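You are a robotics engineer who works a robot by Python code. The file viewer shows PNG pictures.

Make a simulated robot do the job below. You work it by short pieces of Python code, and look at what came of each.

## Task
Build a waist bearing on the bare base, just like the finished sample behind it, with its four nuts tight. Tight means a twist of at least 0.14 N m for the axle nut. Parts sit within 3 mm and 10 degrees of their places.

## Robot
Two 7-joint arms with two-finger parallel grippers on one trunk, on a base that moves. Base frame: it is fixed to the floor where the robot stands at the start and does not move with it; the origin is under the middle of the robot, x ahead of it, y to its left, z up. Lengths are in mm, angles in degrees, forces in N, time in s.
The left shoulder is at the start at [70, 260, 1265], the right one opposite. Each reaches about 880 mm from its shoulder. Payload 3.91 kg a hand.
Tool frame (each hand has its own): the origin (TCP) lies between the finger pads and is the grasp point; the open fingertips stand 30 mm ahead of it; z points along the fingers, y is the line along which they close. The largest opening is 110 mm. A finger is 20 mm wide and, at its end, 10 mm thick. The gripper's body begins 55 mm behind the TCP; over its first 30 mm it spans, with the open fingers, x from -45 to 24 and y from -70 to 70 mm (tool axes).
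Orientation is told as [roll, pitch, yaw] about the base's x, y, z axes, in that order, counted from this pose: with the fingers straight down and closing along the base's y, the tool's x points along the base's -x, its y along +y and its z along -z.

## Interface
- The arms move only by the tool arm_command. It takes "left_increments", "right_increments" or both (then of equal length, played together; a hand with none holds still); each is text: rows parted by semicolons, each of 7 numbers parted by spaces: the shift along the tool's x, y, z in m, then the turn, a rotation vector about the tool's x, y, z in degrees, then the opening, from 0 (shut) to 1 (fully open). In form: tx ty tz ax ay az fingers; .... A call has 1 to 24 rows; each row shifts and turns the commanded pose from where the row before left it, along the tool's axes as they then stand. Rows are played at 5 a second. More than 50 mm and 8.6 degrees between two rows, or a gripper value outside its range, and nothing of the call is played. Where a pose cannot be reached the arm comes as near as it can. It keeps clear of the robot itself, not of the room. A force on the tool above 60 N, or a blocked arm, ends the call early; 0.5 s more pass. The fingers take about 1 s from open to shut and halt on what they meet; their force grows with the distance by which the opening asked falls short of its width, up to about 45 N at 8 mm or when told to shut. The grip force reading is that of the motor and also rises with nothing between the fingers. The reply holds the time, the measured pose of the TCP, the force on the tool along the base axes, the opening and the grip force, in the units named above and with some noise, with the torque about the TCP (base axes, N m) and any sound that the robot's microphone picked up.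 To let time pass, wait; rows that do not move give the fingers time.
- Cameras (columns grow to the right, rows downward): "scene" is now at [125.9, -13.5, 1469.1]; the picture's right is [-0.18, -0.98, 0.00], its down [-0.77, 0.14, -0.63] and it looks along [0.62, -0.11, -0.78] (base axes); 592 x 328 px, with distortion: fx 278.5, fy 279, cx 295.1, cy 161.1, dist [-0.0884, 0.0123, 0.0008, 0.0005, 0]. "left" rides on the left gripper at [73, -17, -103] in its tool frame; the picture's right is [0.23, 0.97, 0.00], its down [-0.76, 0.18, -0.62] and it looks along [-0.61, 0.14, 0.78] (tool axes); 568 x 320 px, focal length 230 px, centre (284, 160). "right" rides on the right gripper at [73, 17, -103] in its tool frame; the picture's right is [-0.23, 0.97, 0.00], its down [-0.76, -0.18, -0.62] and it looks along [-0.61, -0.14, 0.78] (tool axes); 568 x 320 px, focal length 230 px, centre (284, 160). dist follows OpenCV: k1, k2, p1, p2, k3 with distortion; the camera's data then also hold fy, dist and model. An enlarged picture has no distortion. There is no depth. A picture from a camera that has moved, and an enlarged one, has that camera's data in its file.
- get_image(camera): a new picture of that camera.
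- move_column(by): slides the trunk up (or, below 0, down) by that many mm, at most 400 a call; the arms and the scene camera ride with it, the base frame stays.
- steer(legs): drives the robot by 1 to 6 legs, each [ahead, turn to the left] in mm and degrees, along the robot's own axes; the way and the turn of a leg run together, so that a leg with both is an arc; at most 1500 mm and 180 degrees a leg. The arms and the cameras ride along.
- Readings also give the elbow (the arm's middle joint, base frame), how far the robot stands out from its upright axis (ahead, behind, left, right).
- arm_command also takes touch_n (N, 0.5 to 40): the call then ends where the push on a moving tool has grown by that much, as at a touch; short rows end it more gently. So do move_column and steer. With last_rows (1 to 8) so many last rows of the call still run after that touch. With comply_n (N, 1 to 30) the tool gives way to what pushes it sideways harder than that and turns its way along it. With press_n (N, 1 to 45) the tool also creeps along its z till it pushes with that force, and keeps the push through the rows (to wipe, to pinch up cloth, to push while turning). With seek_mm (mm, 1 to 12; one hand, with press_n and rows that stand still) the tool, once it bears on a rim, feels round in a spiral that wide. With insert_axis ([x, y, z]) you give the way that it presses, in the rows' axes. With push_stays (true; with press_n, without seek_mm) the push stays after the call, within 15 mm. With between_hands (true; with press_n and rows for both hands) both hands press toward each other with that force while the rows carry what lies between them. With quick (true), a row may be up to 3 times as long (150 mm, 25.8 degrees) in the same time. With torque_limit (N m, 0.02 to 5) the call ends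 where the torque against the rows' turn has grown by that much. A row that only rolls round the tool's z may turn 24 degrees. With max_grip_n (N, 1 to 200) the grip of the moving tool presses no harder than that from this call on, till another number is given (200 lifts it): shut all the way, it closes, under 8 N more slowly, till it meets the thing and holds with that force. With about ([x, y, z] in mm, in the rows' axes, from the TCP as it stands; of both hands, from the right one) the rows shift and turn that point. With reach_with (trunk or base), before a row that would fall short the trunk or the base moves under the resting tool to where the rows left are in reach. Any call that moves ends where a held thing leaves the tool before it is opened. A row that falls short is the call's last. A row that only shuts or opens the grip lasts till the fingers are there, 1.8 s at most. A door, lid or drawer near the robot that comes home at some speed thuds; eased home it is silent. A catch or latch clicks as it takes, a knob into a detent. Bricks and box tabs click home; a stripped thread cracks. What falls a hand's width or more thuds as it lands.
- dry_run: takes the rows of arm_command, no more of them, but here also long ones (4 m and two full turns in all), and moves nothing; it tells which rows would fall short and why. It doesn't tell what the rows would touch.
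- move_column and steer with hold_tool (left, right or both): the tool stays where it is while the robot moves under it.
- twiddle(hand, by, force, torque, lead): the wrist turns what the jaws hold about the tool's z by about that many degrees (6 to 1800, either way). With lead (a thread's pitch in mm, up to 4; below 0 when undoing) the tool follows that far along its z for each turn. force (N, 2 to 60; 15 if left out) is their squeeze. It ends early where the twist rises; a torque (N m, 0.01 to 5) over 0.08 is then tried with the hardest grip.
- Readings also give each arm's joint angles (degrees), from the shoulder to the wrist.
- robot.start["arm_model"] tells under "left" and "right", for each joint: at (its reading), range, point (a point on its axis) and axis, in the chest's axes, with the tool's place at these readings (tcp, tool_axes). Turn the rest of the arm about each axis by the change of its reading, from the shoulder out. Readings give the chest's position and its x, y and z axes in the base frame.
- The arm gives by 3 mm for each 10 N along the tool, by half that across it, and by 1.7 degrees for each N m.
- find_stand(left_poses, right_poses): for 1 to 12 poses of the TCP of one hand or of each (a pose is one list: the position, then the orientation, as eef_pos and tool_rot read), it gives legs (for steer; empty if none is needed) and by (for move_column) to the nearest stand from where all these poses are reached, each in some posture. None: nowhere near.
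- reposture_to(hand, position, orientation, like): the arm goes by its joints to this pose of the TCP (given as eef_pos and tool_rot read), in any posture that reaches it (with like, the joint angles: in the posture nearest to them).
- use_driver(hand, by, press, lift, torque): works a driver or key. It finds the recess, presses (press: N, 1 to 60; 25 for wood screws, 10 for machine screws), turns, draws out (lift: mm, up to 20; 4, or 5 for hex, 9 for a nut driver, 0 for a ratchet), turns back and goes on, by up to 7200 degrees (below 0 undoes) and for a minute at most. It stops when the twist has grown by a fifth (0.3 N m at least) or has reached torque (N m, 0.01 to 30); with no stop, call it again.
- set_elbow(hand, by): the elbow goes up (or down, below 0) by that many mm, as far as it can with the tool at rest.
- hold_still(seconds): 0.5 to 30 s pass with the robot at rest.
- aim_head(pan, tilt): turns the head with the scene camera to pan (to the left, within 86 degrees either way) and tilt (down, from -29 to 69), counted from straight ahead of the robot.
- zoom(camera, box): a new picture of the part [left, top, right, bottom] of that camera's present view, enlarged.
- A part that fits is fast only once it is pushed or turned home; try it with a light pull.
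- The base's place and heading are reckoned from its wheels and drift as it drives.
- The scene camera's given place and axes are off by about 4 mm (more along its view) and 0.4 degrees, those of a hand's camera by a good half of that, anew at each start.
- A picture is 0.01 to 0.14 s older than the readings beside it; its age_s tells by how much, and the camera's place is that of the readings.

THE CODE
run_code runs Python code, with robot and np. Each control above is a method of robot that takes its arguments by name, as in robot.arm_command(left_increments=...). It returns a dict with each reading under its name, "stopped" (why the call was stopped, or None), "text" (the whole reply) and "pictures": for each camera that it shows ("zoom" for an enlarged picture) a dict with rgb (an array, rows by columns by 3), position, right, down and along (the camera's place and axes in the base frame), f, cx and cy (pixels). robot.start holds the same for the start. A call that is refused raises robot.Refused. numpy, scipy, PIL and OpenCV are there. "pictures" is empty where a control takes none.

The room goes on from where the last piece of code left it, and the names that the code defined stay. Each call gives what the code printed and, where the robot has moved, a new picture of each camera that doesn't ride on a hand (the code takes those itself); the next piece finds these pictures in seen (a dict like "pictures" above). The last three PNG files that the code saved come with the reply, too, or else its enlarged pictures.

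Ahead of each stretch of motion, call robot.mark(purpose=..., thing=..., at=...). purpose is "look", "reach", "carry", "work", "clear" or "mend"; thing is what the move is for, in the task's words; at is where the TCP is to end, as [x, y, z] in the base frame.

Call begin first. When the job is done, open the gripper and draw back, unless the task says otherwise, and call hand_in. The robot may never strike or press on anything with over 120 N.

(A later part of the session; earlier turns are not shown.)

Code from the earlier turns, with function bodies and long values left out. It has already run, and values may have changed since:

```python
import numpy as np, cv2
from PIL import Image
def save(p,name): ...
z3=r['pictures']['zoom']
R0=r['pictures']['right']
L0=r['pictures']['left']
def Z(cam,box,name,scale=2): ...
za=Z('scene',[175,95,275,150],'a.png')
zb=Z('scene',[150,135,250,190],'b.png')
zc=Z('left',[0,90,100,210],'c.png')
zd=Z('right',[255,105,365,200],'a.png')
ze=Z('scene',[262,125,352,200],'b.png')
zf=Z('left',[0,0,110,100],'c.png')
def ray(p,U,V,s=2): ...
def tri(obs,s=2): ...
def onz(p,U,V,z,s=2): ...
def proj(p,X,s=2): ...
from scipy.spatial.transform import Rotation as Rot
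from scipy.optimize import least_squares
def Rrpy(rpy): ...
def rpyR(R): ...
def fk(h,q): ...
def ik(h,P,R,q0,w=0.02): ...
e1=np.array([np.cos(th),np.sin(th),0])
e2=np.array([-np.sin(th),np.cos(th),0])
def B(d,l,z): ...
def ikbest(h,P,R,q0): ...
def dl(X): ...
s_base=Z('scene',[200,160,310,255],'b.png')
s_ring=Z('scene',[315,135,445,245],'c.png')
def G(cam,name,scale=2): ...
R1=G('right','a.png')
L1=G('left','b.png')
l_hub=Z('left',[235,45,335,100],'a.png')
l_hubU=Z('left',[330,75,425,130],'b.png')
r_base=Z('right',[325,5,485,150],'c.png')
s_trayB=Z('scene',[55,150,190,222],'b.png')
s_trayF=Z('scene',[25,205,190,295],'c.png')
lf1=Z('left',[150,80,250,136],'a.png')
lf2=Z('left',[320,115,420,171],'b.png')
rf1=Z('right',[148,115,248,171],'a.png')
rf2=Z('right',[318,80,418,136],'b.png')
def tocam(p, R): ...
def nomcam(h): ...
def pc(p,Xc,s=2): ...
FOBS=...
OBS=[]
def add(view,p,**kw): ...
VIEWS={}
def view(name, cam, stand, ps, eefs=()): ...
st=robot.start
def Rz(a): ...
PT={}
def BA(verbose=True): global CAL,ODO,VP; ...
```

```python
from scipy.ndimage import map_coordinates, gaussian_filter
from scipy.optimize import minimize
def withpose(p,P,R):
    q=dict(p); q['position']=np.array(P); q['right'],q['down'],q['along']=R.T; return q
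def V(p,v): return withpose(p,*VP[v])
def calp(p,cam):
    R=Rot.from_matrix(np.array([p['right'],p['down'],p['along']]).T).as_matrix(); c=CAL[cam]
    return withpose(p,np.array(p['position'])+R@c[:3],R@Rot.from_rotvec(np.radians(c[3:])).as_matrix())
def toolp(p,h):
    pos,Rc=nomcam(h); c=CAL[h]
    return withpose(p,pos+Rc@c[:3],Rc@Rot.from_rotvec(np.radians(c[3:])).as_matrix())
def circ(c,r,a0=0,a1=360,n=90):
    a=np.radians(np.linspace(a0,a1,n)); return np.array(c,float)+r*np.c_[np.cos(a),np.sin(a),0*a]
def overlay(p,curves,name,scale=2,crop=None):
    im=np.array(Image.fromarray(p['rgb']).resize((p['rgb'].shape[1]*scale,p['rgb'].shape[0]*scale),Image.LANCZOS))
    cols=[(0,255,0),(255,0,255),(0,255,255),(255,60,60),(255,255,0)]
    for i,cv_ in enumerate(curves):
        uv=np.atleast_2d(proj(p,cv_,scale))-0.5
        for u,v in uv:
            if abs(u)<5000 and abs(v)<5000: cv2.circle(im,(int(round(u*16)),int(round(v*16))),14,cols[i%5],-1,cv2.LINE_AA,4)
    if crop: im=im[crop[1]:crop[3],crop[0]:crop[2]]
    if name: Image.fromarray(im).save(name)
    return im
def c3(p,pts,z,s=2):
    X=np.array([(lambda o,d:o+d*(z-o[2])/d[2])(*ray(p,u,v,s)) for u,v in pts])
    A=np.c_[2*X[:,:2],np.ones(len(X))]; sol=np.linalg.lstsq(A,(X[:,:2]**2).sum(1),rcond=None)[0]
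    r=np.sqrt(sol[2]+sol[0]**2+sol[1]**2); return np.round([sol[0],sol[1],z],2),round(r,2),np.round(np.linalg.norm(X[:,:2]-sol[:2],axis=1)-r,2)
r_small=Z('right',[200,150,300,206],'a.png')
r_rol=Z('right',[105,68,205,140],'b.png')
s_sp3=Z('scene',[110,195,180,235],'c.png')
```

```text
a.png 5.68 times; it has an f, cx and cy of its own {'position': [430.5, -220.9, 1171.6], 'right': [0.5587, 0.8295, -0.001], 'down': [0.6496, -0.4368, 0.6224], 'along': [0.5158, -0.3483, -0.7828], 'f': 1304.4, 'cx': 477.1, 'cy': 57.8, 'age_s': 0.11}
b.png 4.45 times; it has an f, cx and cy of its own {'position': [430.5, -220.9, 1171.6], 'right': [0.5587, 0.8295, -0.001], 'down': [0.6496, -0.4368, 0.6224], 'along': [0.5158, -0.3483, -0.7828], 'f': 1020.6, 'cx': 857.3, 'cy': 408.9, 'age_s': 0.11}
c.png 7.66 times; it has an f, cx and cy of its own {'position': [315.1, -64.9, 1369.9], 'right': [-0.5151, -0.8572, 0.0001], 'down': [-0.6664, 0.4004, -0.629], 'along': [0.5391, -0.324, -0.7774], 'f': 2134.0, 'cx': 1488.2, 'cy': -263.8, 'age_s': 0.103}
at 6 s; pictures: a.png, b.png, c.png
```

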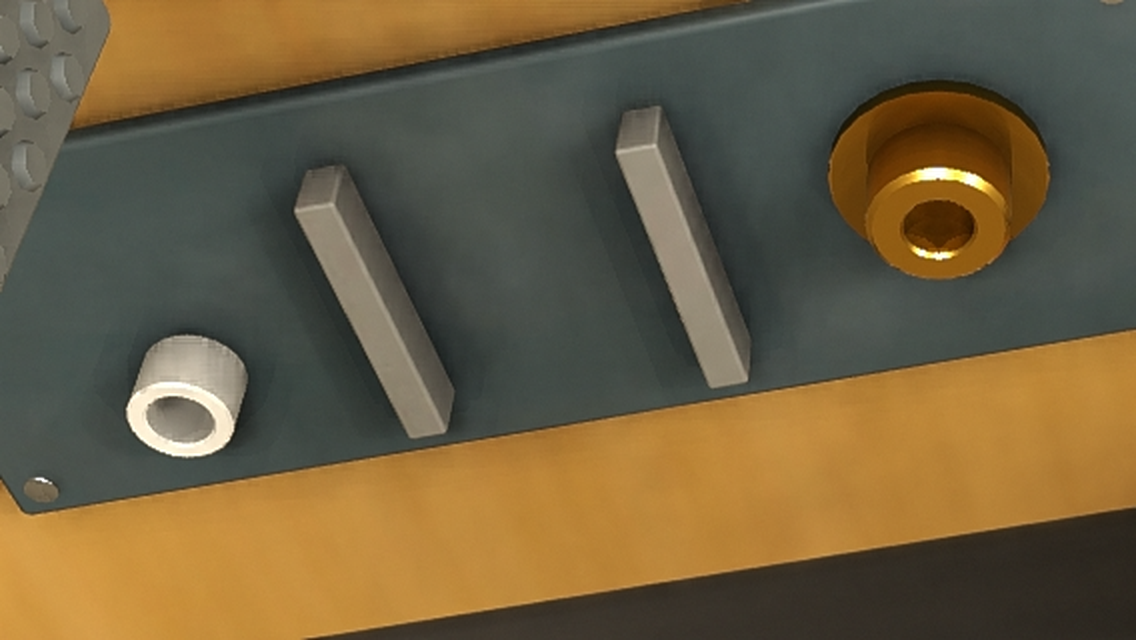

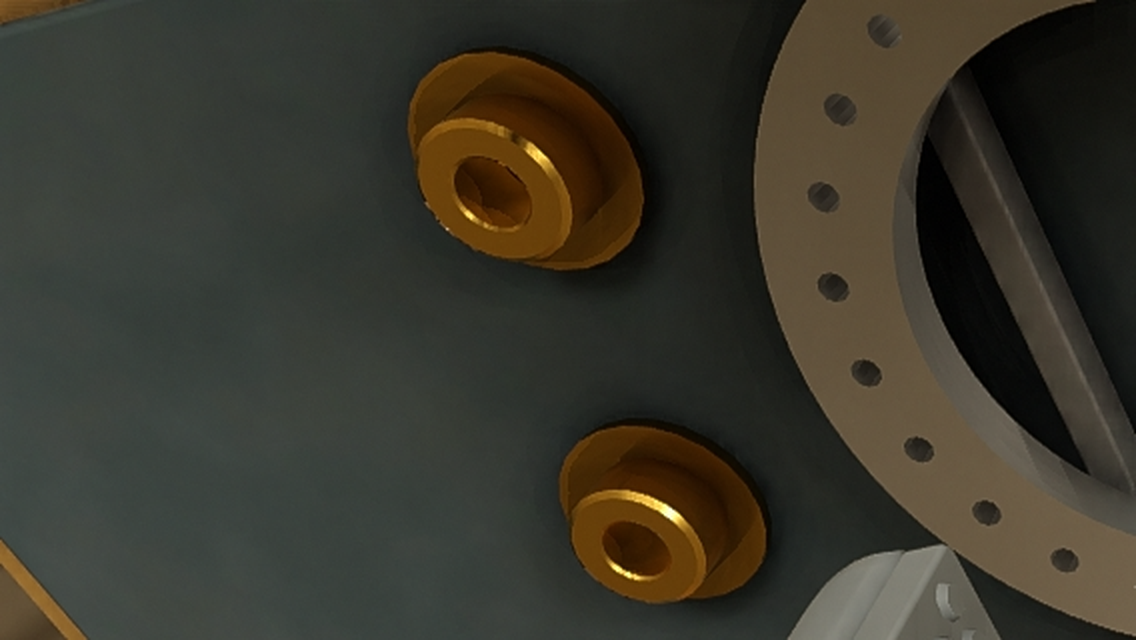

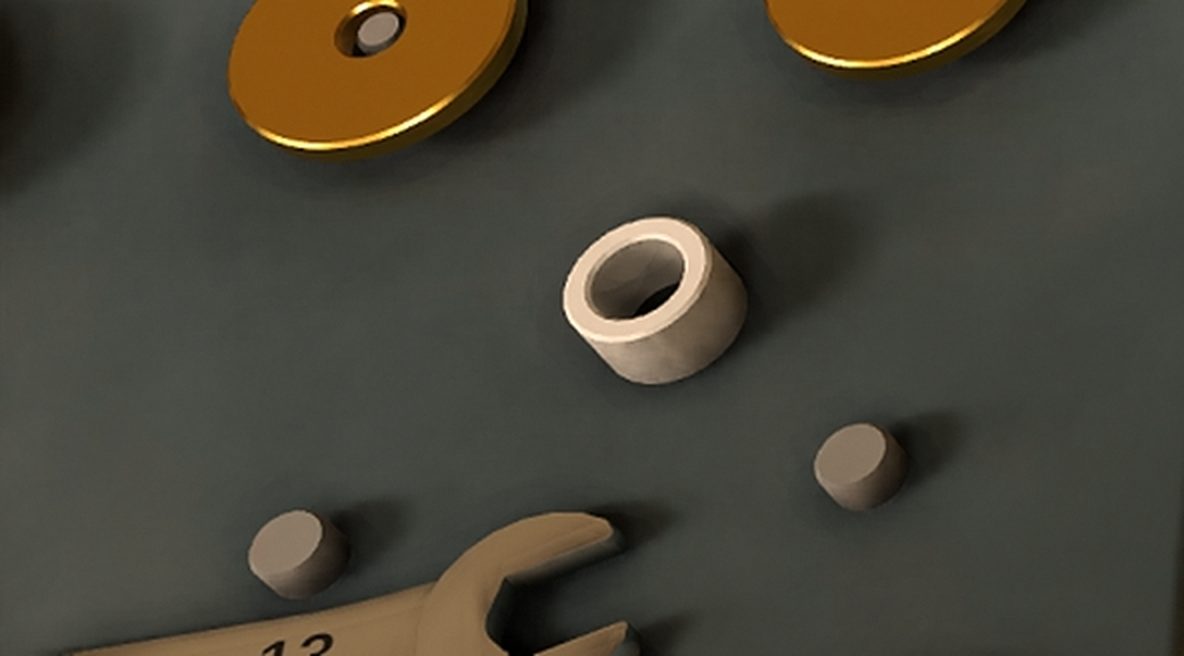

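```python
OBS[:]=[o for o in OBS if not(o[1] is R1 and o[2] in('r2','r3','mSBL')) and not (o[1] is rf2)]
add('R1',r_small,r3=(938,228),s4=(181,419),mSBR=(41,490))
add('R1',r_rol,r2=(493,193),r1=(637,550))
add('S1',s_sp3,s3=(637,279),pegA=(852,456),c3=(378,32))
add('S0',zb,s3=(1001,117),s2=(451,45),s1=(152,297),n1=(397,349),n2=(619,83),n3=(868,395),mLFL=(9,397))
add('S1',s_trayF,s3=(904,61),s2=(421,143),s1=(181,459),n1=(428,422),n2=(580,126),n3=(850,323),mLFL=(66,584))
add('S0',z3,s4=(276*2,62*2),mSFR=(317*2,105*2)); add('S1',s_ring,mSFR=(713,103))
s=BA()
for k,v in PT.items():
    if k[0] in 'rsnFBh': print(k,np.round(v,1),dl(v))
p=V(r_small,'R1')
print('sp4 top',c3(p,[(126,411),(180,381),(235,425),(187,458)],PT['s4'][2]), c3(p,[(146,414),(178,397),(216,424),(184,442)],PT['s4'][2]))
for z in (802,803): print('sp4 bot',c3(p,[(149,349),(188,335),(225,346),(247,378)],z))
print('r3 top',c3(p,[(866,220),(936,168),(1012,222),(940,278)],PT['r3'][2]-1), c3(p,[(904,228),(938,199),(973,228),(938,254)],PT['r3'][2]))
for z in (805,806): print('r3 fl',c3(p,[(829,175),(938,91),(1050,175),(1020,228),(860,232)],z))
p=V(l_hub,'L1')
print('r4',c3(p,[(773,375),(880,268),(982,372),(875,481)],PT['r4'][2]-1),c3(p,[(829,378),(883,326),(931,378),(876,428)],PT['r4'][2]-.5))
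for z in (805,806): print('r4 fl',c3(p,[(714,345),(878,178),(1026,325),(858,494)],z))
```

```text
rms 0.6356450740957816 odo [-0.45 -1.91  0.14] ex [ 9.78 55.33]
scene [-6.06  1.14  2.97 -0.33  0.37 -0.13]
left [ 2.36 -0.89 -1.45 -0.19 -0.12  0.08]
right [ 0.97 -1.51 -0.47 -0.08  0.16  0.01]
S0 [ 0.14  0.38  0.3  -0.    0.02  0.  ]
R0 [-0.13  0.02 -0.01  0.02 -0.    0.01]
L0 [ 0.05 -0.24  0.39 -0.06 -0.03  0.  ]
S1 [-0.08  0.04 -0.45 -0.01 -0.   -0.01]
R1 [-0.01 -0.02 -0.12 -0.   -0.   -0.03]
L1 [ 0.04  0.04 -0.04  0.01 -0.    0.03]
[('S0', 'pegB', [-0.8, 2.2]), ('L0', 'c2', [0.7, -2.5]), ('S0', 's4', [1.5, -2.9]), ('S0', 'mSFR', [-2.1, 0.0])]
BL [ 725.4 -108.4  852.2] [715.8 160.  852.2]
BR [ 680.9 -225.6  852.2] [716.4  34.7 852.2]
FL [609.  -63.7 852.2] [591.1 159.8 852.2]
FR [ 564.2 -180.9  852.2] [591.5  34.4 852.2]
hU [929.  178.7 847.4] [802.4 501.2 847.4]
n4 [658.6  59.4 809.6] [593.1 292.5 809.6]
r1 [ 485.4 -508.8  826.9] [ 636.  -300.   826.9]
r2 [ 425.2 -471.1  825.5] [ 566.3 -286.4  825.5]
r3 [ 680.9 -390.2  822.6] [ 775.7 -118.9  822.6]
r4 [872.4  81.9 822.6] [784.5 390.5 822.6]
n1 [689.4 231.2 810.1] [560.  463.8 810.1]
n2 [773.9 176.7 812.2] [658.4 443.4 812.2]
n3 [654.5 110.9 808.5] [570.6 339.1 808.5]
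s1 [709.3 291.3 820.2] [556.8 527.1 820.2]
s2 [787.8 220.5 820.9] [655.6 489.3 820.9]
s3 [736.6  71.7 818.9] [661.4 332.1 818.9]
s4 [ 639.7 -533.6  824. ] [ 788.9 -267.6  824. ]
sp4 top (array([ 639.91, -534.03,  823.99]), np.float64(10.16), array([-0.11,  0.12, -0.12,  0.11])) (array([ 639.93, -533.95,  823.99]), np.float64(6.22), array([ 0.23, -0.25,  0.23, -0.24]))
sp4 bot (array([ 645.26, -542.28,  802.  ]), np.float64(10.06), array([-0.  ,  0.01, -0.01,  0.  ]))
sp4 bot (array([ 644.67, -541.4 ,  803.  ]), np.float64(10.03), array([-0.  ,  0.01, -0.01,  0.  ]))
r3 top (array([ 680.87, -390.02,  821.63]), np.float64(12.94), array([ 0.02, -0.02,  0.02, -0.02])) (array([ 680.64, -389.96,  822.63]), np.float64(6.29), array([-0.17,  0.16, -0.17,  0.17]))
r3 fl (array([ 683.21, -391.66,  805.  ]), np.float64(19.98), array([ 0.11, -0.19,  0.37, -0.32,  0.03]))
r3 fl (array([ 682.52, -391.19,  806.  ]), np.float64(19.93), array([ 0.11, -0.19,  0.37, -0.32,  0.03]))
r4 (array([872.69,  81.7 , 821.58]), np.float64(12.96), array([-0.11,  0.11, -0.11,  0.1 ])) (array([872.6 ,  82.01, 822.08]), np.float64(6.26), array([ 0.01, -0.01,  0.01, -0.01]))
r4 fl (array([873.96,  82.22, 805.  ]), np.float64(19.98), array([-0.02,  0.02, -0.02,  0.02]))
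r4 fl (array([873.61,  82.15, 806.  ]), np.float64(19.92), array([-0.02,  0.02, -0.02,  0.02]))
at 6 s; pictures: none, as the robot has not moved
```

```python
def topdown(p,d0,d1,l0,l1,z,res=4,name=None,grid=20):
    ds=np.arange(d1,d0,-1/res); ls=np.arange(l1,l0,-1/res)
    D,L=np.meshgrid(ds,ls,indexing='ij'); X=D[...,None]*e1+L[...,None]*e2+np.array([0,0,z])
    uv=proj(p,X.reshape(-1,3),1)-0.5
    im=cv2.remap(p['rgb'],uv[:,0].reshape(D.shape).astype('f4'),uv[:,1].reshape(D.shape).astype('f4'),cv2.INTER_CUBIC)
    if grid:
        for d in np.arange(np.ceil(d0/grid)*grid,d1,grid):
            y=int(round((d1-d)*res)); im[y:y+1,::4]=(0,255,0); cv2.putText(im,str(int(d)),(0,y),0,.4,(255,255,0),1)
        for l in np.arange(np.ceil(l0/grid)*grid,l1,grid):
            x=int(round((l1-l)*res)); im[::4,x:x+1]=(0,255,0); cv2.putText(im,str(int(l)),(x,12),0,.4,(255,255,0),1)
    if name: Image.fromarray(im).save(name)
    return im
_=topdown(V(s_trayF,'S1'),520,700,255,575,809,3.5,'a.png')
_=topdown(V(s_trayB,'S1'),680,845,255,575,816,3.5,'b.png')
_=topdown(V(s_ring,'S1'),510,810,-350,-70,826,3,'c.png')
```

```text
at 6 s; pictures: a.png, b.png, c.png
```

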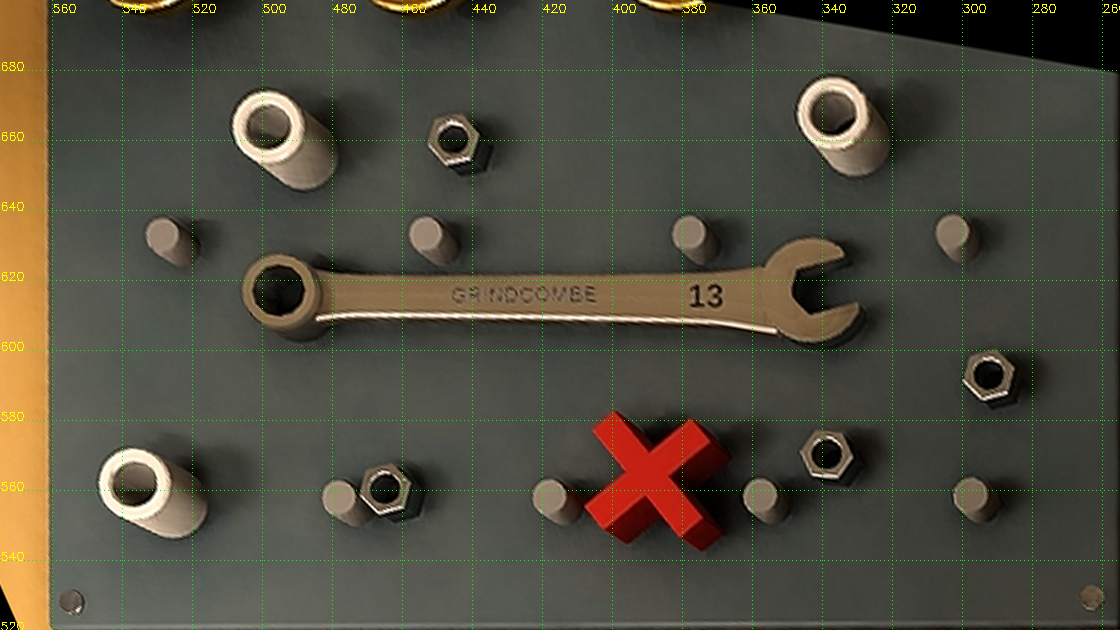

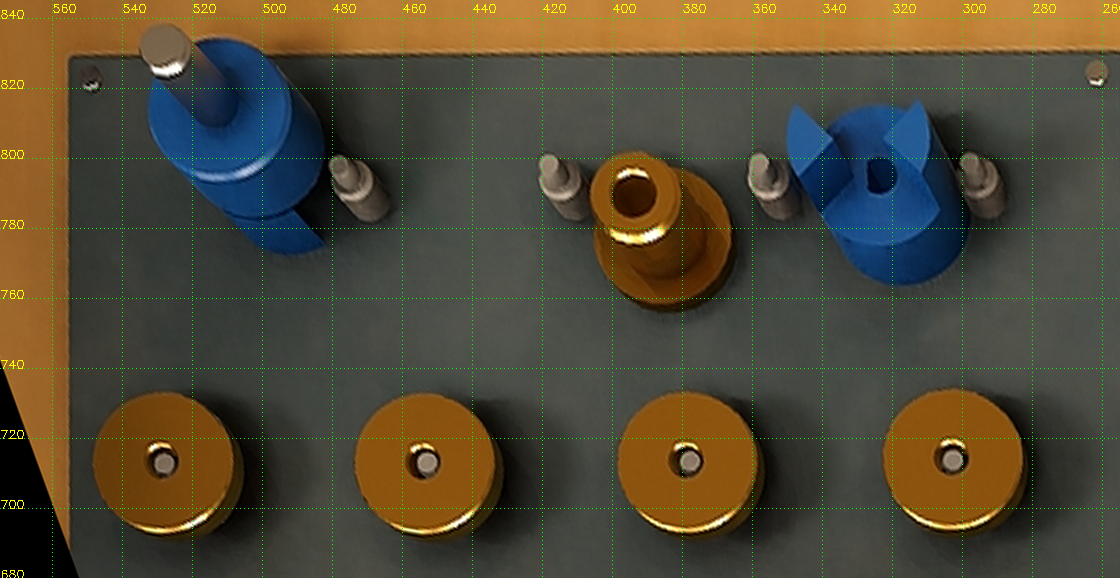

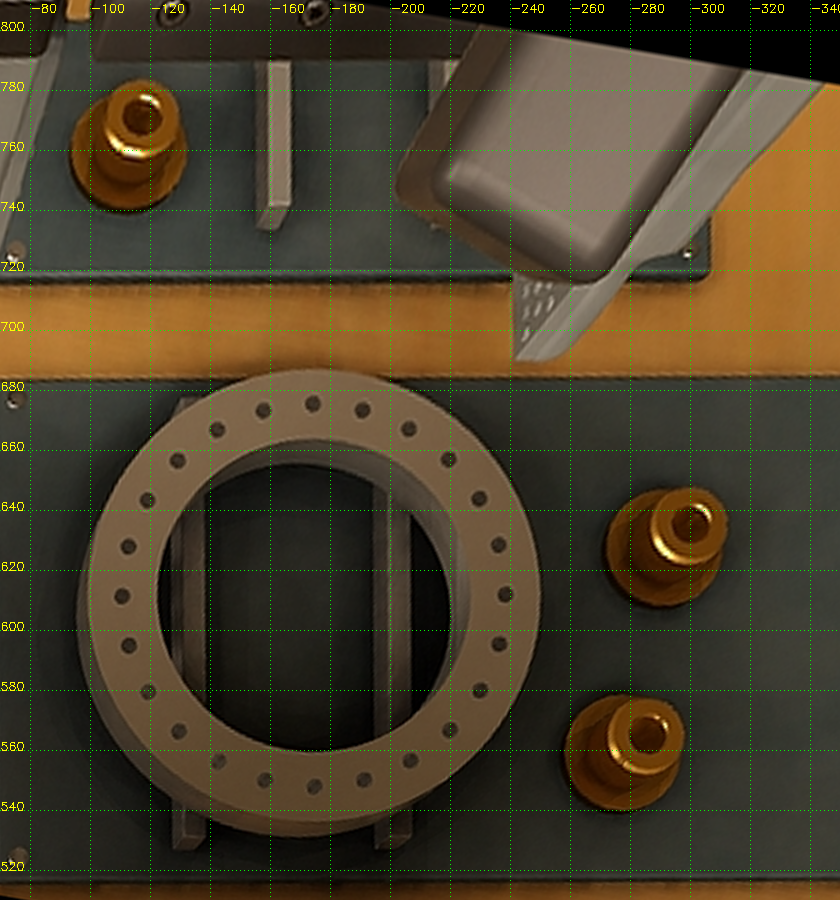

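```python
HEAD=-20.9
CUR={'left':[np.array([833.2,44.9,1041.0]),Rrpy([0,0,-20.8])],'right':[np.array([492.6,-263.6,1068.3]),Rrpy([0.05,0,-20.8])]}
YAW={'left':-20.8,'right':-20.8}; GAP={'left':110.,'right':110.}
LAST={}
def curve(pts,rad=30):
    pts=[np.array(p,float) for p in pts]; out=[pts[0]]
    for i in range(1,len(pts)-1):
        a,b,c=pts[i-1],pts[i],pts[i+1]; la,lc=np.linalg.norm(a-b),np.linalg.norm(c-b)
        ra=min(rad,la*(.5 if i>1 else .6)); rc=min(rad,lc*(.5 if i<len(pts)-2 else .6))
        p0=b+(a-b)/la*ra; p2=b+(c-b)/lc*rc
        for t in np.linspace(0,1,12): out.append((1-t)**2*p0+2*t*(1-t)*b+t*t*p2)
    out.append(pts[-1]); out=np.array(out); s=np.r_[0,np.cumsum(np.linalg.norm(np.diff(out,axis=0),axis=1))]
    return out,s
def prof(n,ramp=3):
    w=np.array([min(1,(i+1)/(ramp+.5),(n-i)/(ramp+.5)) for i in range(n)]); return np.cumsum(w)/w.sum()
def plan(h,wps,yaw=None,gap=None,v=44,rad=30,n=None,ywin=(0,1),gwin=(0,1),tilt=(0,0),ramp=3):
    P0,R0=CUR[h]; y0=YAW[h]; yaw=y0 if yaw is None else yaw; g0=GAP[h]; gap=g0 if gap is None else gap
    C,s=curve([P0]+list(wps),rad); L=s[-1]; t0=rpyR(R0); ya=y0+((t0[2]-y0+180)%360-180)
    def mk(n):
        u=prof(n,ramp); out=[]
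        for k,ui in enumerate(u):
            P=np.array([np.interp(ui*L,s,C[:,j]) for j in range(3)]); t=(k+1)/n
            fy=np.clip((t-ywin[0])/(ywin[1]-ywin[0]),0,1); fg=np.clip((t-gwin[0])/(gwin[1]-gwin[0]),0,1)
            out.append((P,Rrpy([t0[0]+(tilt[0]-t0[0])*t,t0[1]+(tilt[1]-t0[1])*t,ya+(yaw-ya)*fy]),g0+(gap-g0)*fg))
        return out
    if n is None:
        n=1
        while True:
            u=prof(n,ramp)
            if np.diff(np.r_[0,u]).max()*L<=v and abs(yaw-ya)/(n*(ywin[1]-ywin[0]))<=8.4: break
            n+=1
    return mk(n),yaw
def rows(h,poses,start=None):
    P,R=start or CUR[h]; out=[]
    for P1,R1,g in poses:
        d=R.T@(P1-P)/1000; a=np.degrees(Rot.from_matrix(R.T@R1).as_rotvec())
        out.append(' '.join(['%.6f'%x for x in d]+['%.4f'%x for x in a]+['%.4f'%np.clip(g/110,0,1)])); P,R=P1,R1
    return out
def brief(r,h):
    print(h,'t',r.get('time_s'),'stop:',r['stopped'],'| dl',dl(np.array(r[h+'_eef_pos'])),'rot',r[h+'_tool_rot'],'F',r[h+'_force'],'T',r[h+'_ft_torque'],'gap',r[h+'_finger_gap'],'gf',r[h+'_gripper_force'],'q',r[h+'_joint angles'])
KNOWN=('time_s','left_','right_','trunk travel','robot x','stands out','chest','head pan')
def extra(r):
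    for ln in r['text'].split('\n'):
        if not ln.startswith(KNOWN) or 'mean' in ln: print('   >>',ln)
def upd(h,r,Ppred,alpha):
    Pm=np.array(r[h+'_eef_pos'],float); e=Pm-Ppred
    if r['stopped'] or np.linalg.norm(e)>4.5: alpha=1
    CUR[h]=[Ppred+alpha*e,Rrpy(r[h+'_tool_rot'])]; y=r[h+'_tool_rot'][2]; YAW[h]+= (y-YAW[h]+180)%360-180
    return e
def run(pl,alpha=.3,dry=False,**kw):
    # pl: {hand:(poses,yaw)}
    N=max(len(p[0]) for p in pl.values()); RW={}
    for h,(ps,y) in pl.items(): RW[h]=rows(h,ps+[ps[-1]]*(N-len(ps)))
    if dry:
        r=robot.dry_run(**{h+'_increments':';'.join(RW[h][:24]) for h in RW}); print(N,'rows;',r['text']); return r
    k=int(np.ceil(N/24)); ed=np.linspace(0,N,k+1).round().astype(int)
    for a,b in zip(ed[:-1],ed[1:]):
        r=robot.arm_command(**{h+'_increments':';'.join(RW[h][a:b]) for h in RW},**kw)
        if r['stopped']: break
    for h,(ps,y) in pl.items():
        YAW[h]=y; GAP[h]=ps[-1][2]; e=upd(h,r,ps[-1][0],alpha); brief(r,h); print('   rows',N,'read-pred',np.round(e,1))
    extra(r); LAST['r']=r; return r
def go(h,wps,yaw=None,gap=None,alpha=.3,dry=False,kw={},**k): return run({h:plan(h,wps,yaw,gap,**k)},alpha,dry,**kw)
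def up(X,dz): return np.array(X,float)+[0,0,dz]
def atz(X,z): return np.array([X[0],X[1],z],float)
def handp(p,h):
    q=toolp(p,h); P,R=CUR[h]; return withpose(p,P+R@q['position'],R@np.array([q['right'],q['down'],q['along']]).T)
def look(h,X,half=25,name=None):
    # zoom of hand camera h about world point X, half-height 'half' mm
    p0=handp(dict(f=229.6,cx=284.,cy=160.),h); u,v=proj(p0,X,1); w=(np.array(X)-p0['position'])@p0['along']
    hh=max(26.7,half*229.6/w); hw=hh*568/320; u=np.clip(u,hw,568-hw); v=np.clip(v,hh,320-hh)
    r=robot.zoom(camera=h,box=[float(u-hw),float(v-hh),float(u+hw),float(v+hh)]); p=r['pictures']['zoom']; q=handp(p,h); q['raw']=p; q['h']=h; q['tool']=[CUR[h][0].copy(),CUR[h][1].copy()]
    if name: overlay(q,[],name)
    return q
YL=HEAD-50; YR=HEAD-90
hs3=atz(PT['s3'],875); hs4=atz(PT['s4'],880)
plL=plan('left',[up(hs3,40),hs3],YL,32); plR=plan('right',[up(hs4,60),hs4],YR,34)
n=max(len(plL[0]),len(plR[0])); print(n)
plL=plan('left',[up(hs3,40),hs3],YL,32,n=n); plR=plan('right',[up(hs4,60),hs4],YR,34,n=n)
run({'left':plL,'right':plR},dry=True);
```

```text
12
12 rows; every row is in reach
at 6 s; pictures: scene
```

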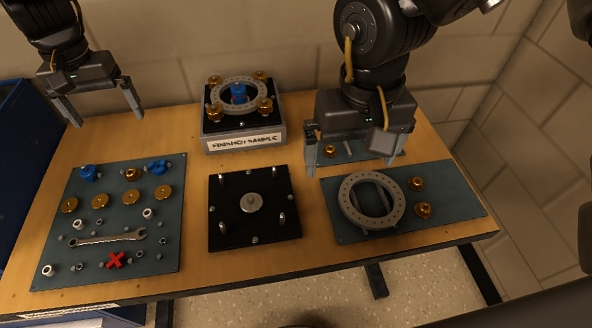

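```python
robot.mark(purpose='reach',thing='spacers for the axles',at=[float(x) for x in atz(PT['s3'],837)])
run({'left':plL,'right':plR},alpha=.5)
pl=look('left',up(PT['s3'],-5),22,'a.png'); pr=look('right',up(PT['s4'],-9),22,'b.png')
print(pl['raw']['position'],CUR['left'][0]+CUR['left'][1]@nomcam('left')[0],pr['raw']['position'],CUR['right'][0]+CUR['right'][1]@nomcam('right')[0])
```

```text
left t 9.2 stop: None | dl [661.4 332.  873.8] rot [0.2, 0.1, -70.8] F [-0.6, 0.5, 0.0] T [-0.04, 0.01, -0.02] gap 31.5 gf 0.0 q [107.8, 34.7, -124.1, 115.7, -62.7, 3.2, 117.4]
   rows 12 read-pred [ 0.  -0.1 -1.2]
right t 9.2 stop: None | dl [ 786.8 -267.2  878.5] rot [-0.2, -0.1, -111.0] F [0.0, 0.0, -0.2] T [-0.01, -0.01, 0.02] gap 34.4 gf 0.0 q [103.1, 33.0, -122.2, 80.7, -67.2, 14.9, -132.2]
   rows 12 read-pred [-1.8  1.1 -1.5]
   >> left joints allow a turn about the tool's z of: [290.0, -50.0]
   >> right joints allow a turn about the tool's z of: [310.0, -50.0]
[695.3 134.9 976.5] [696.25790067 134.71638255 977.4672836 ] [ 680.9 -470.9  981.6] [ 681.21711949 -470.96541126  982.06246566]
at 9 s; pictures: scene, a.png, b.png
```

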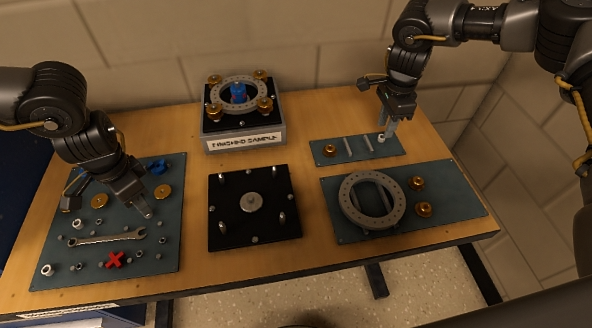

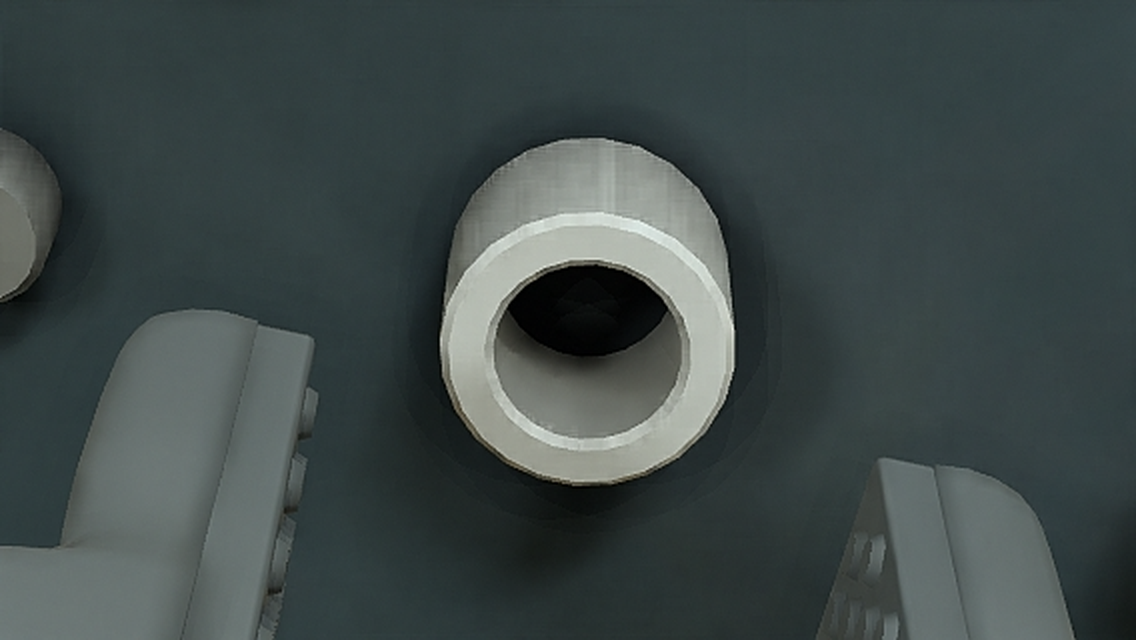

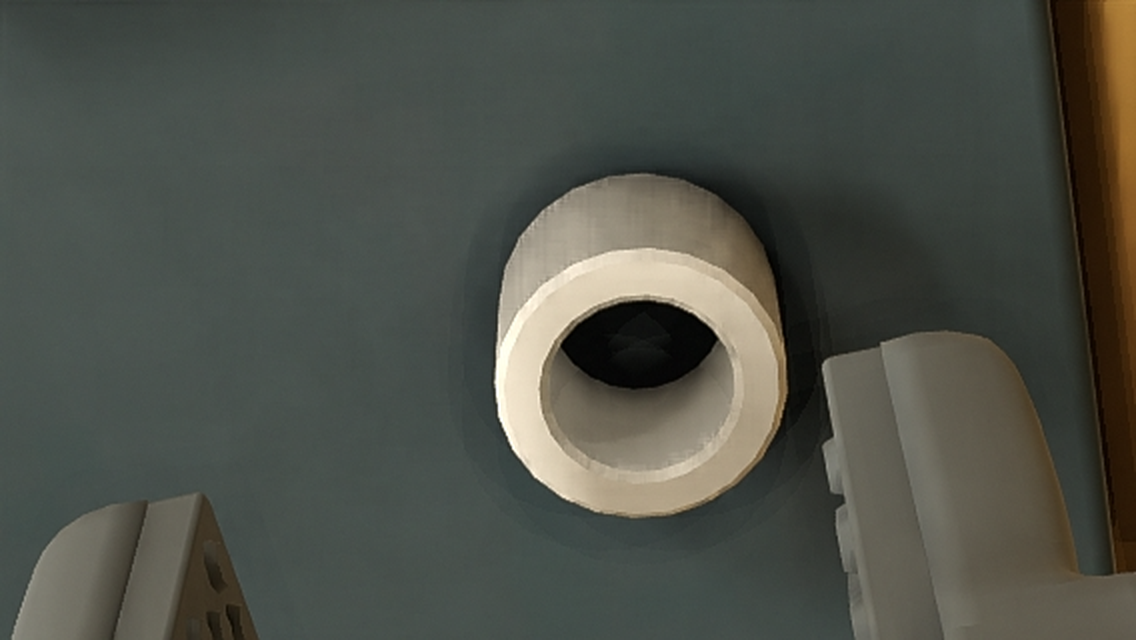

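```python
def arcpts(p,c,arc,n=None):
    dz,r,a0,a1=arc[:4]; d=np.array(p['position'])-c; b=np.degrees(np.arctan2(d[1],d[0])); n=n or max(6,int((a1-a0)/4))
    return circ(np.array(c)+[0,0,dz],r,b+a0,b+a1,n)
def edges(p,pts,N,pol=0,sig=0.8):
    if 'sm' not in p: p['sm']=gaussian_filter(p['rgb'].astype(float),(sig,sig,0))
    im=p['sm']; uv=proj(p,pts,1); t=np.gradient(uv,axis=0); t/=np.linalg.norm(t,axis=1)[:,None]; nn=np.c_[-t[:,1],t[:,0]]
    ss=np.arange(-N-1,N+1.01,.25); Q=uv[:,None,:]+ss[None,:,None]*nn[:,None,:]-.5
    vals=np.stack([map_coordinates(im[...,k],[Q[...,1],Q[...,0]],order=1,mode='nearest') for k in range(3)],-1)
    df=vals[:,4:]-vals[:,:-4]; g=np.linalg.norm(df,axis=2); sm=ss[2:-2]
    g=g*np.exp(-.5*(sm/(N*1.3))**2)
    k=g.argmax(1); gm=g.max(1); off=[]
    for gi,ki in zip(g,k):
        a,b=max(0,ki-3),min(len(sm),ki+4); w=np.clip(gi[a:b]-.6*gi[ki],0,None)+1e-9; off.append((sm[a:b]*w).sum()/w.sum())
    off=np.array(off); E=uv+off[:,None]*nn
    ok=(gm>4)&(uv[:,0]>2)&(uv[:,1]>2)&(uv[:,0]<im.shape[1]-2)&(uv[:,1]<im.shape[0]-2)
    return E,nn,ok
def fit(p,x0,model,Ns=(8,4,2,1.5),name=None,prior=None,pr=True):
    # model(x)-> list of point arrays
    x=np.array(x0,float)
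    for N in Ns:
        ed=[edges(p,c,N) for c in model(x)]
        def f(x):
            e=[(((proj(p,c,1)-E)*nn).sum(1))[ok] for c,(E,nn,ok) in zip(model(x),ed)]
            if prior: e.append(prior(x))
            return np.concatenate(e)
        s=least_squares(f,x,loss='cauchy',f_scale=max(.4,N/4)); x=s.x
    if pr: print('   fit n',len(s.fun),'med res px',np.round(np.median(np.abs(s.fun)),2),'inl',np.round((np.abs(s.fun)<.7).mean(),2))
    if name: overlay(p,model(x),name)
    return x
def cyl(p,arcs,z=None): 
    return (lambda x:[arcpts(p,np.array([x[0],x[1],x[2] if z is None else z]),a) for a in arcs])
K24=.9943
for p,uv,nm in ((pl,(588,350),'a.png'),(pr,(641,384),'b.png')):
    c=onz(p,*uv,818)
    m=lambda x:[arcpts(p,x[:3],(-.6,10*K24,-180,180)),arcpts(p,x[:3],(-x[3]+.6,10*K24,-70,70)),arcpts(p,x[:3],(-.6,x[4],-70,70)),arcpts(p,x[:3],(-x[3]+.6,x[4],130,230))]
    x=fit(p,np.r_[c,14,6.3],m,name=nm); print(np.round(x,2),dl(x[:3]),'TCP',dl(p['tool'][0]))
    if p is pl: xs3=x
    else: xs4=x
```

```text
fit n 185 med res px 0.14 inl 0.94
[737.97  72.14 818.99  13.88   6.33] [662.5 333.  819. ] TCP [661.4 332.  874.4]
   fit n 185 med res px 0.13 inl 0.98
[ 642.2  -538.83  819.96   13.84    6.31] [ 793.1 -271.5  820. ] TCP [ 787.9 -267.4  879.2]
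at 9 s; pictures: a.png, b.png
```

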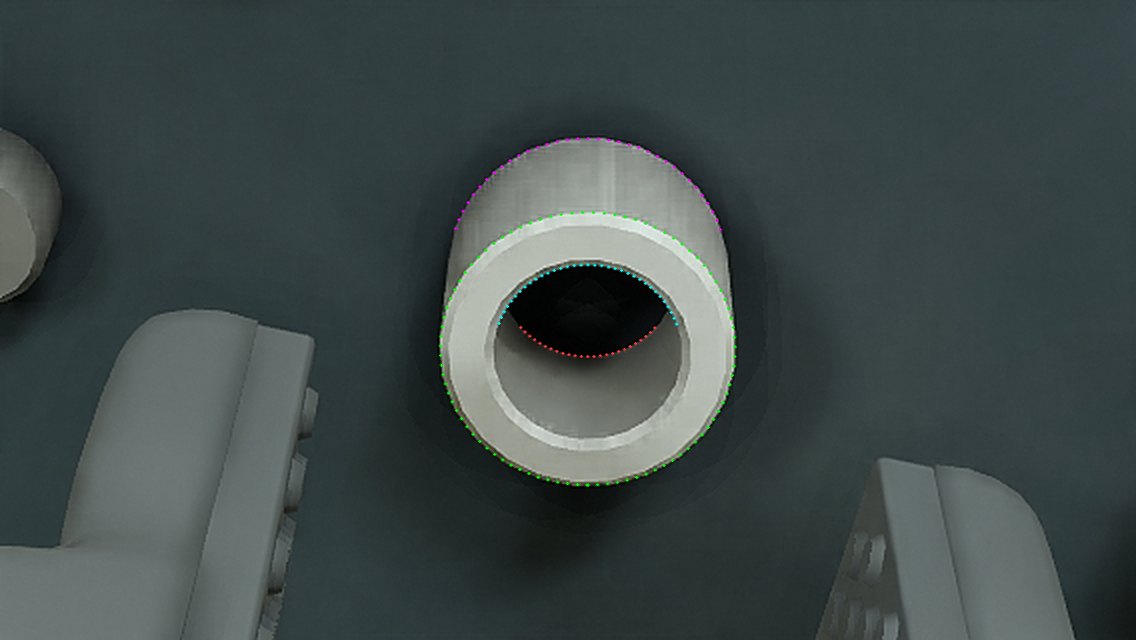

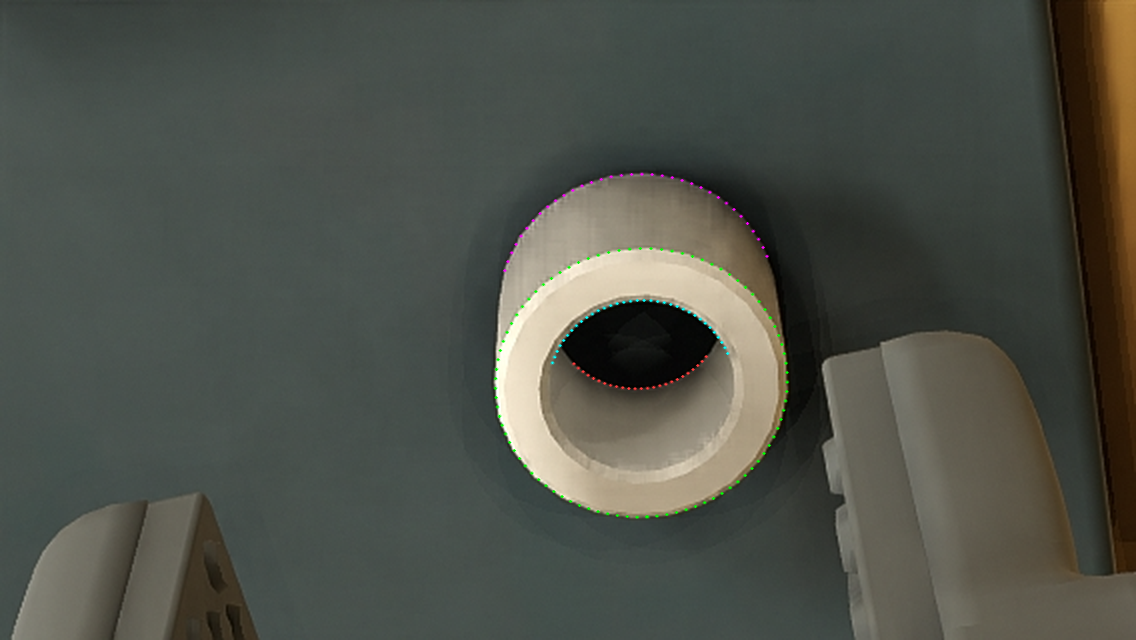

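```python
def fl(X): return [round(float(x),1) for x in X]
def grasp(h,X,ztcp,yaw=None,gap=None,zal=14,**kw):
    T=atz(X,ztcp); ps,y=plan(h,[up(T,zal),T],yaw,gap,v=14,rad=10,ywin=(0,.6),gwin=(0,.5),ramp=2)
    ps=ps+[ps[-1],(ps[-1][0],ps[-1][1],0.)]
    r=run({h:(ps,y)},alpha=.2,**kw); return r
robot.mark(purpose='reach',thing='spacer',at=fl(atz(xs4,839)))
grasp('right',xs4,839)
pr=look('right',up(CUR['right'][0],-26),22,'a.png')
SPARC=[(-.6,10*K24,-50,50),(-13.3,10*K24,-50,50),(-.6,6.32,-70,70),(-13.3,6.32,130,230),(-.6,10*K24,140,220)]
def intool(p,X): P,R=p['tool']; return R.T@(np.array(X[:3])-P)
x=fit(pr,xs4[:3],cyl(pr,SPARC),name='a.png'); print(dl(x),np.round(intool(pr,x),2))
```

```text
right t 10.9 stop: None | dl [ 793.9 -271.6  839.3] rot [0.2, -0.1, -110.9] F [-0.7, -1.0, 0.5] T [0.04, 0.04, -0.02] gap 18.7 gf 45.1 q [98.6, 32.1, -123.0, 77.0, -63.6, 13.1, -134.0]
   rows 6 read-pred [ 0.7 -0.4  0.3]
   >> left_mean force: [-0.02, -0.01, -0.28]
   >> right_mean force: [0.15, -0.13, -0.03]
   >> right joints allow a turn about the tool's z of: [310.0, -50.0]
   fit n 130 med res px 0.14 inl 0.97
[ 793.3 -271.8  819.3] [-0.21 -0.06 19.72]
at 11 s; pictures: scene, a.png
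```

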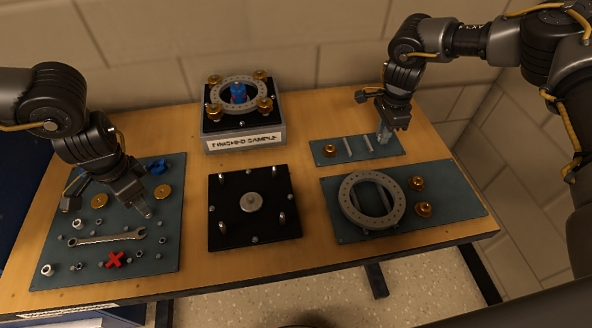

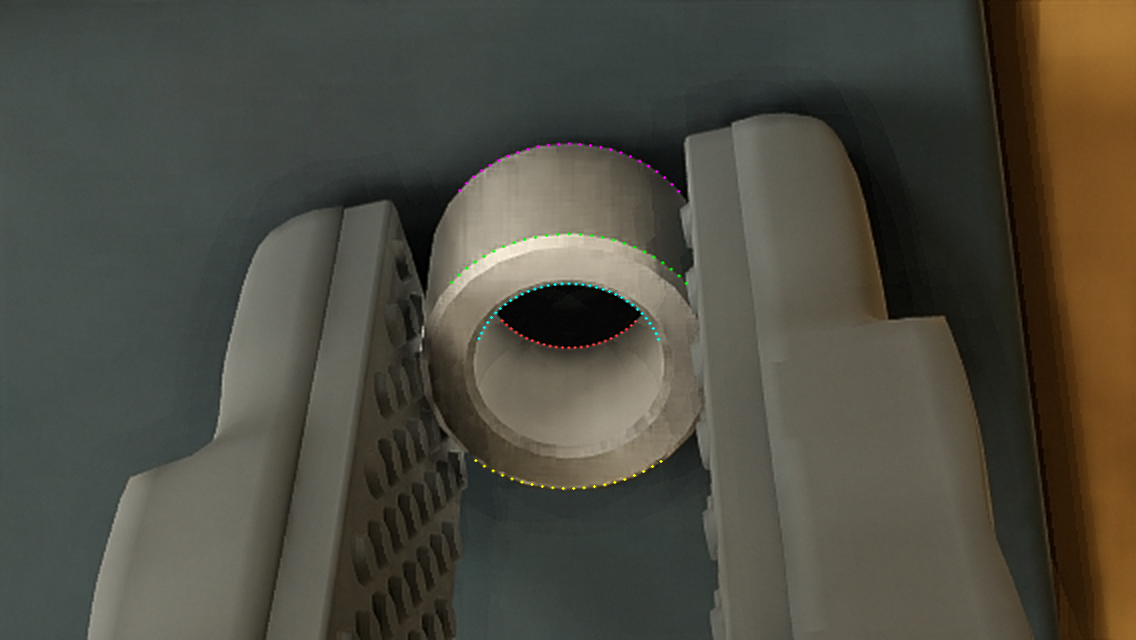

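```python
INH={'right':intool(pr,x)}
def hover(h,X,z,yaw,off=12):
    return atz(X,z)-Rrpy([0,0,yaw])[:,0]*off
robot.mark(purpose='carry',thing='spacer onto the back right axle',at=fl(atz(PT['BR'],841)))
H=hover('right',PT['BR'],900,YR)
go('right',[atz(CUR['right'][0],900),H],YR,alpha=.5,rad=40)
pr=look('right',up(PT['BR'],-14),24,'a.png')
overlay(pr,[circ(PT['BR'],4,n=20)],'a.png')
pw=handp(G('right','b.png'),'right')
```

```text
right t 13.7 stop: None | dl [717.5  24.  899.8] rot [-0.2, 0.4, -110.9] F [0.2, 0.3, 1.1] T [0.01, -0.03, 0.03] gap 18.7 gf 44.7 q [102.1, 4.4, -109.9, 89.2, -70.8, 12.5, -95.0]
   rows 11 read-pred [ 1.4  0.9 -0.2]
   >> right joints allow a turn about the tool's z of: [270.0, -90.0]
b.png {'position': [719.7, -175.1, 1005.4], 'right': [0.8282, -0.5603, -0.0051], 'down': [-0.4371, -0.6517, 0.6199], 'along': [-0.3508, -0.5111, -0.7847], 'f': 229.6, 'cx': 284.0, 'cy': 160.0, 'age_s': 0.131}
taken
at 14 s; pictures: scene, a.png, b.png
```

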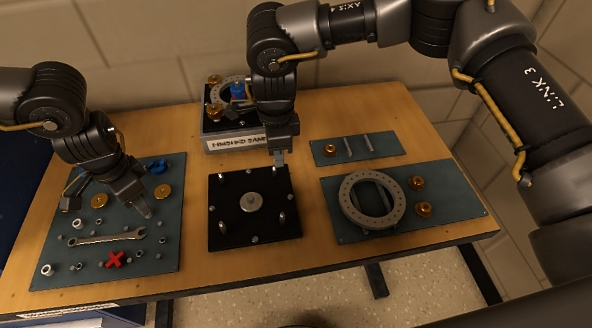

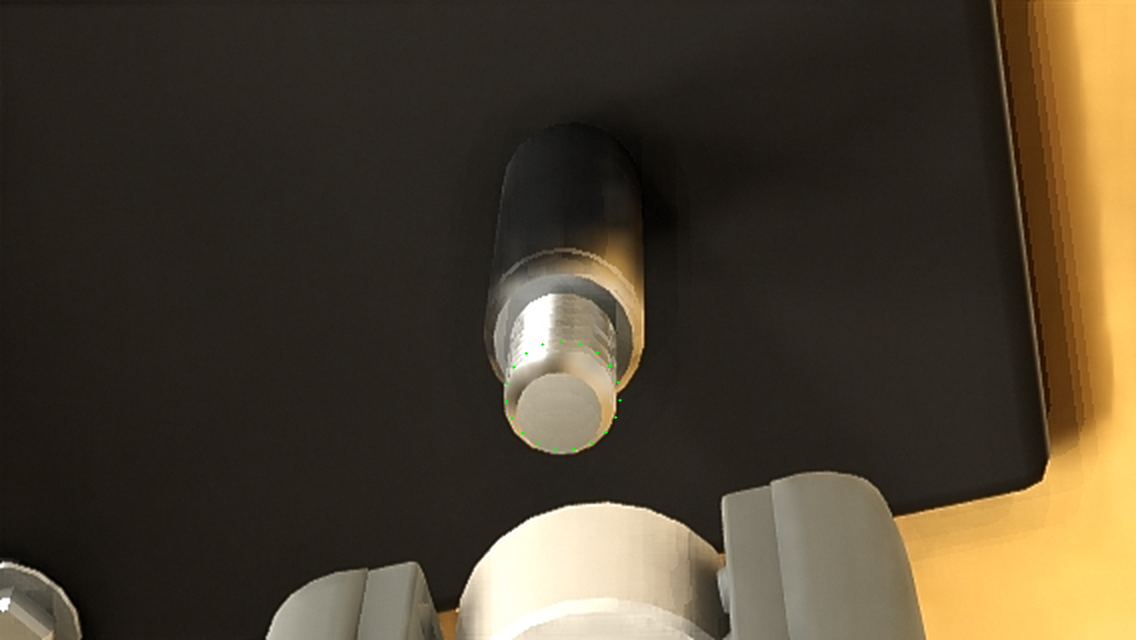

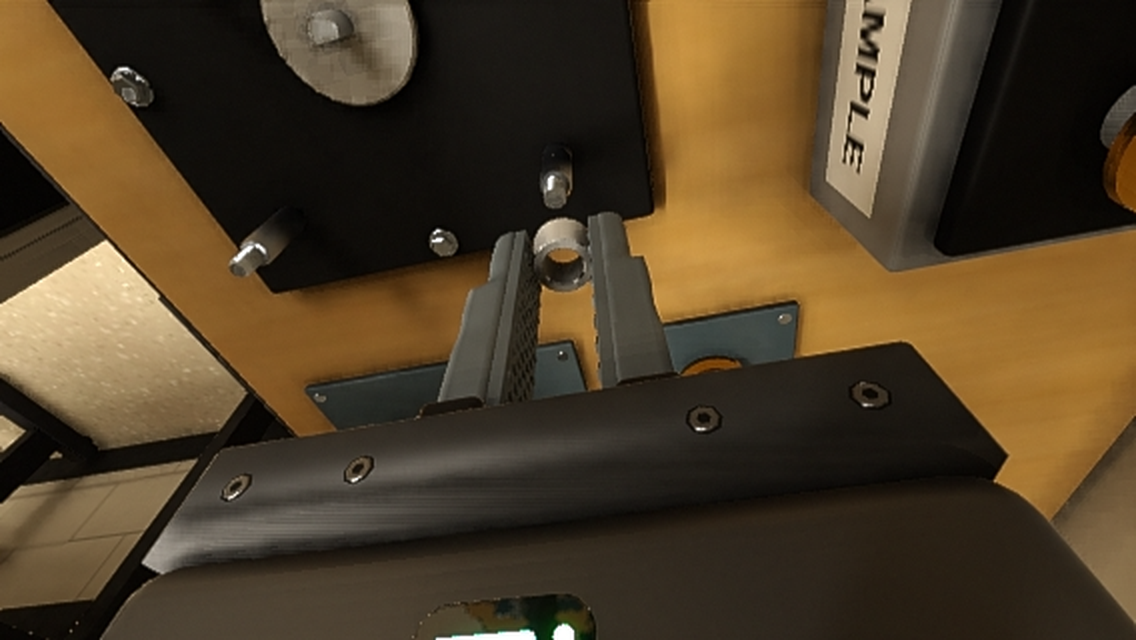

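```python
pr2=look('right',up(PT['FR'],-10),20,'b.png'); pr3=look('right',[645,-144.6,820],20,'c.png')
pr_BR,pr_FR,pr_shaft=pr,pr2,pr3
c=onz(pr,558,411,853)
m=lambda x:[arcpts(pr,np.r_[x[:2],853],(0,x[2],-180,180)),arcpts(pr,np.r_[x[:2],853],(-x[3],3.97,100,260)),arcpts(pr,np.r_[x[:2],853],(-x[4],x[5],-120,120)),arcpts(pr,np.r_[x[:2],853],(-x[6],x[5],-60,60))]
x=fit(pr,np.r_[c[:2],3,1,15.5,6,47],m,Ns=(3,2,1.5),name='a.png'); print(np.round(x,2))
```

```text
fit n 209 med res px 0.17 inl 0.88
[ 680.11 -226.24    3.02    2.13   15.66    6.1    45.16]
at 14 s; pictures: b.png, c.png, a.png
```

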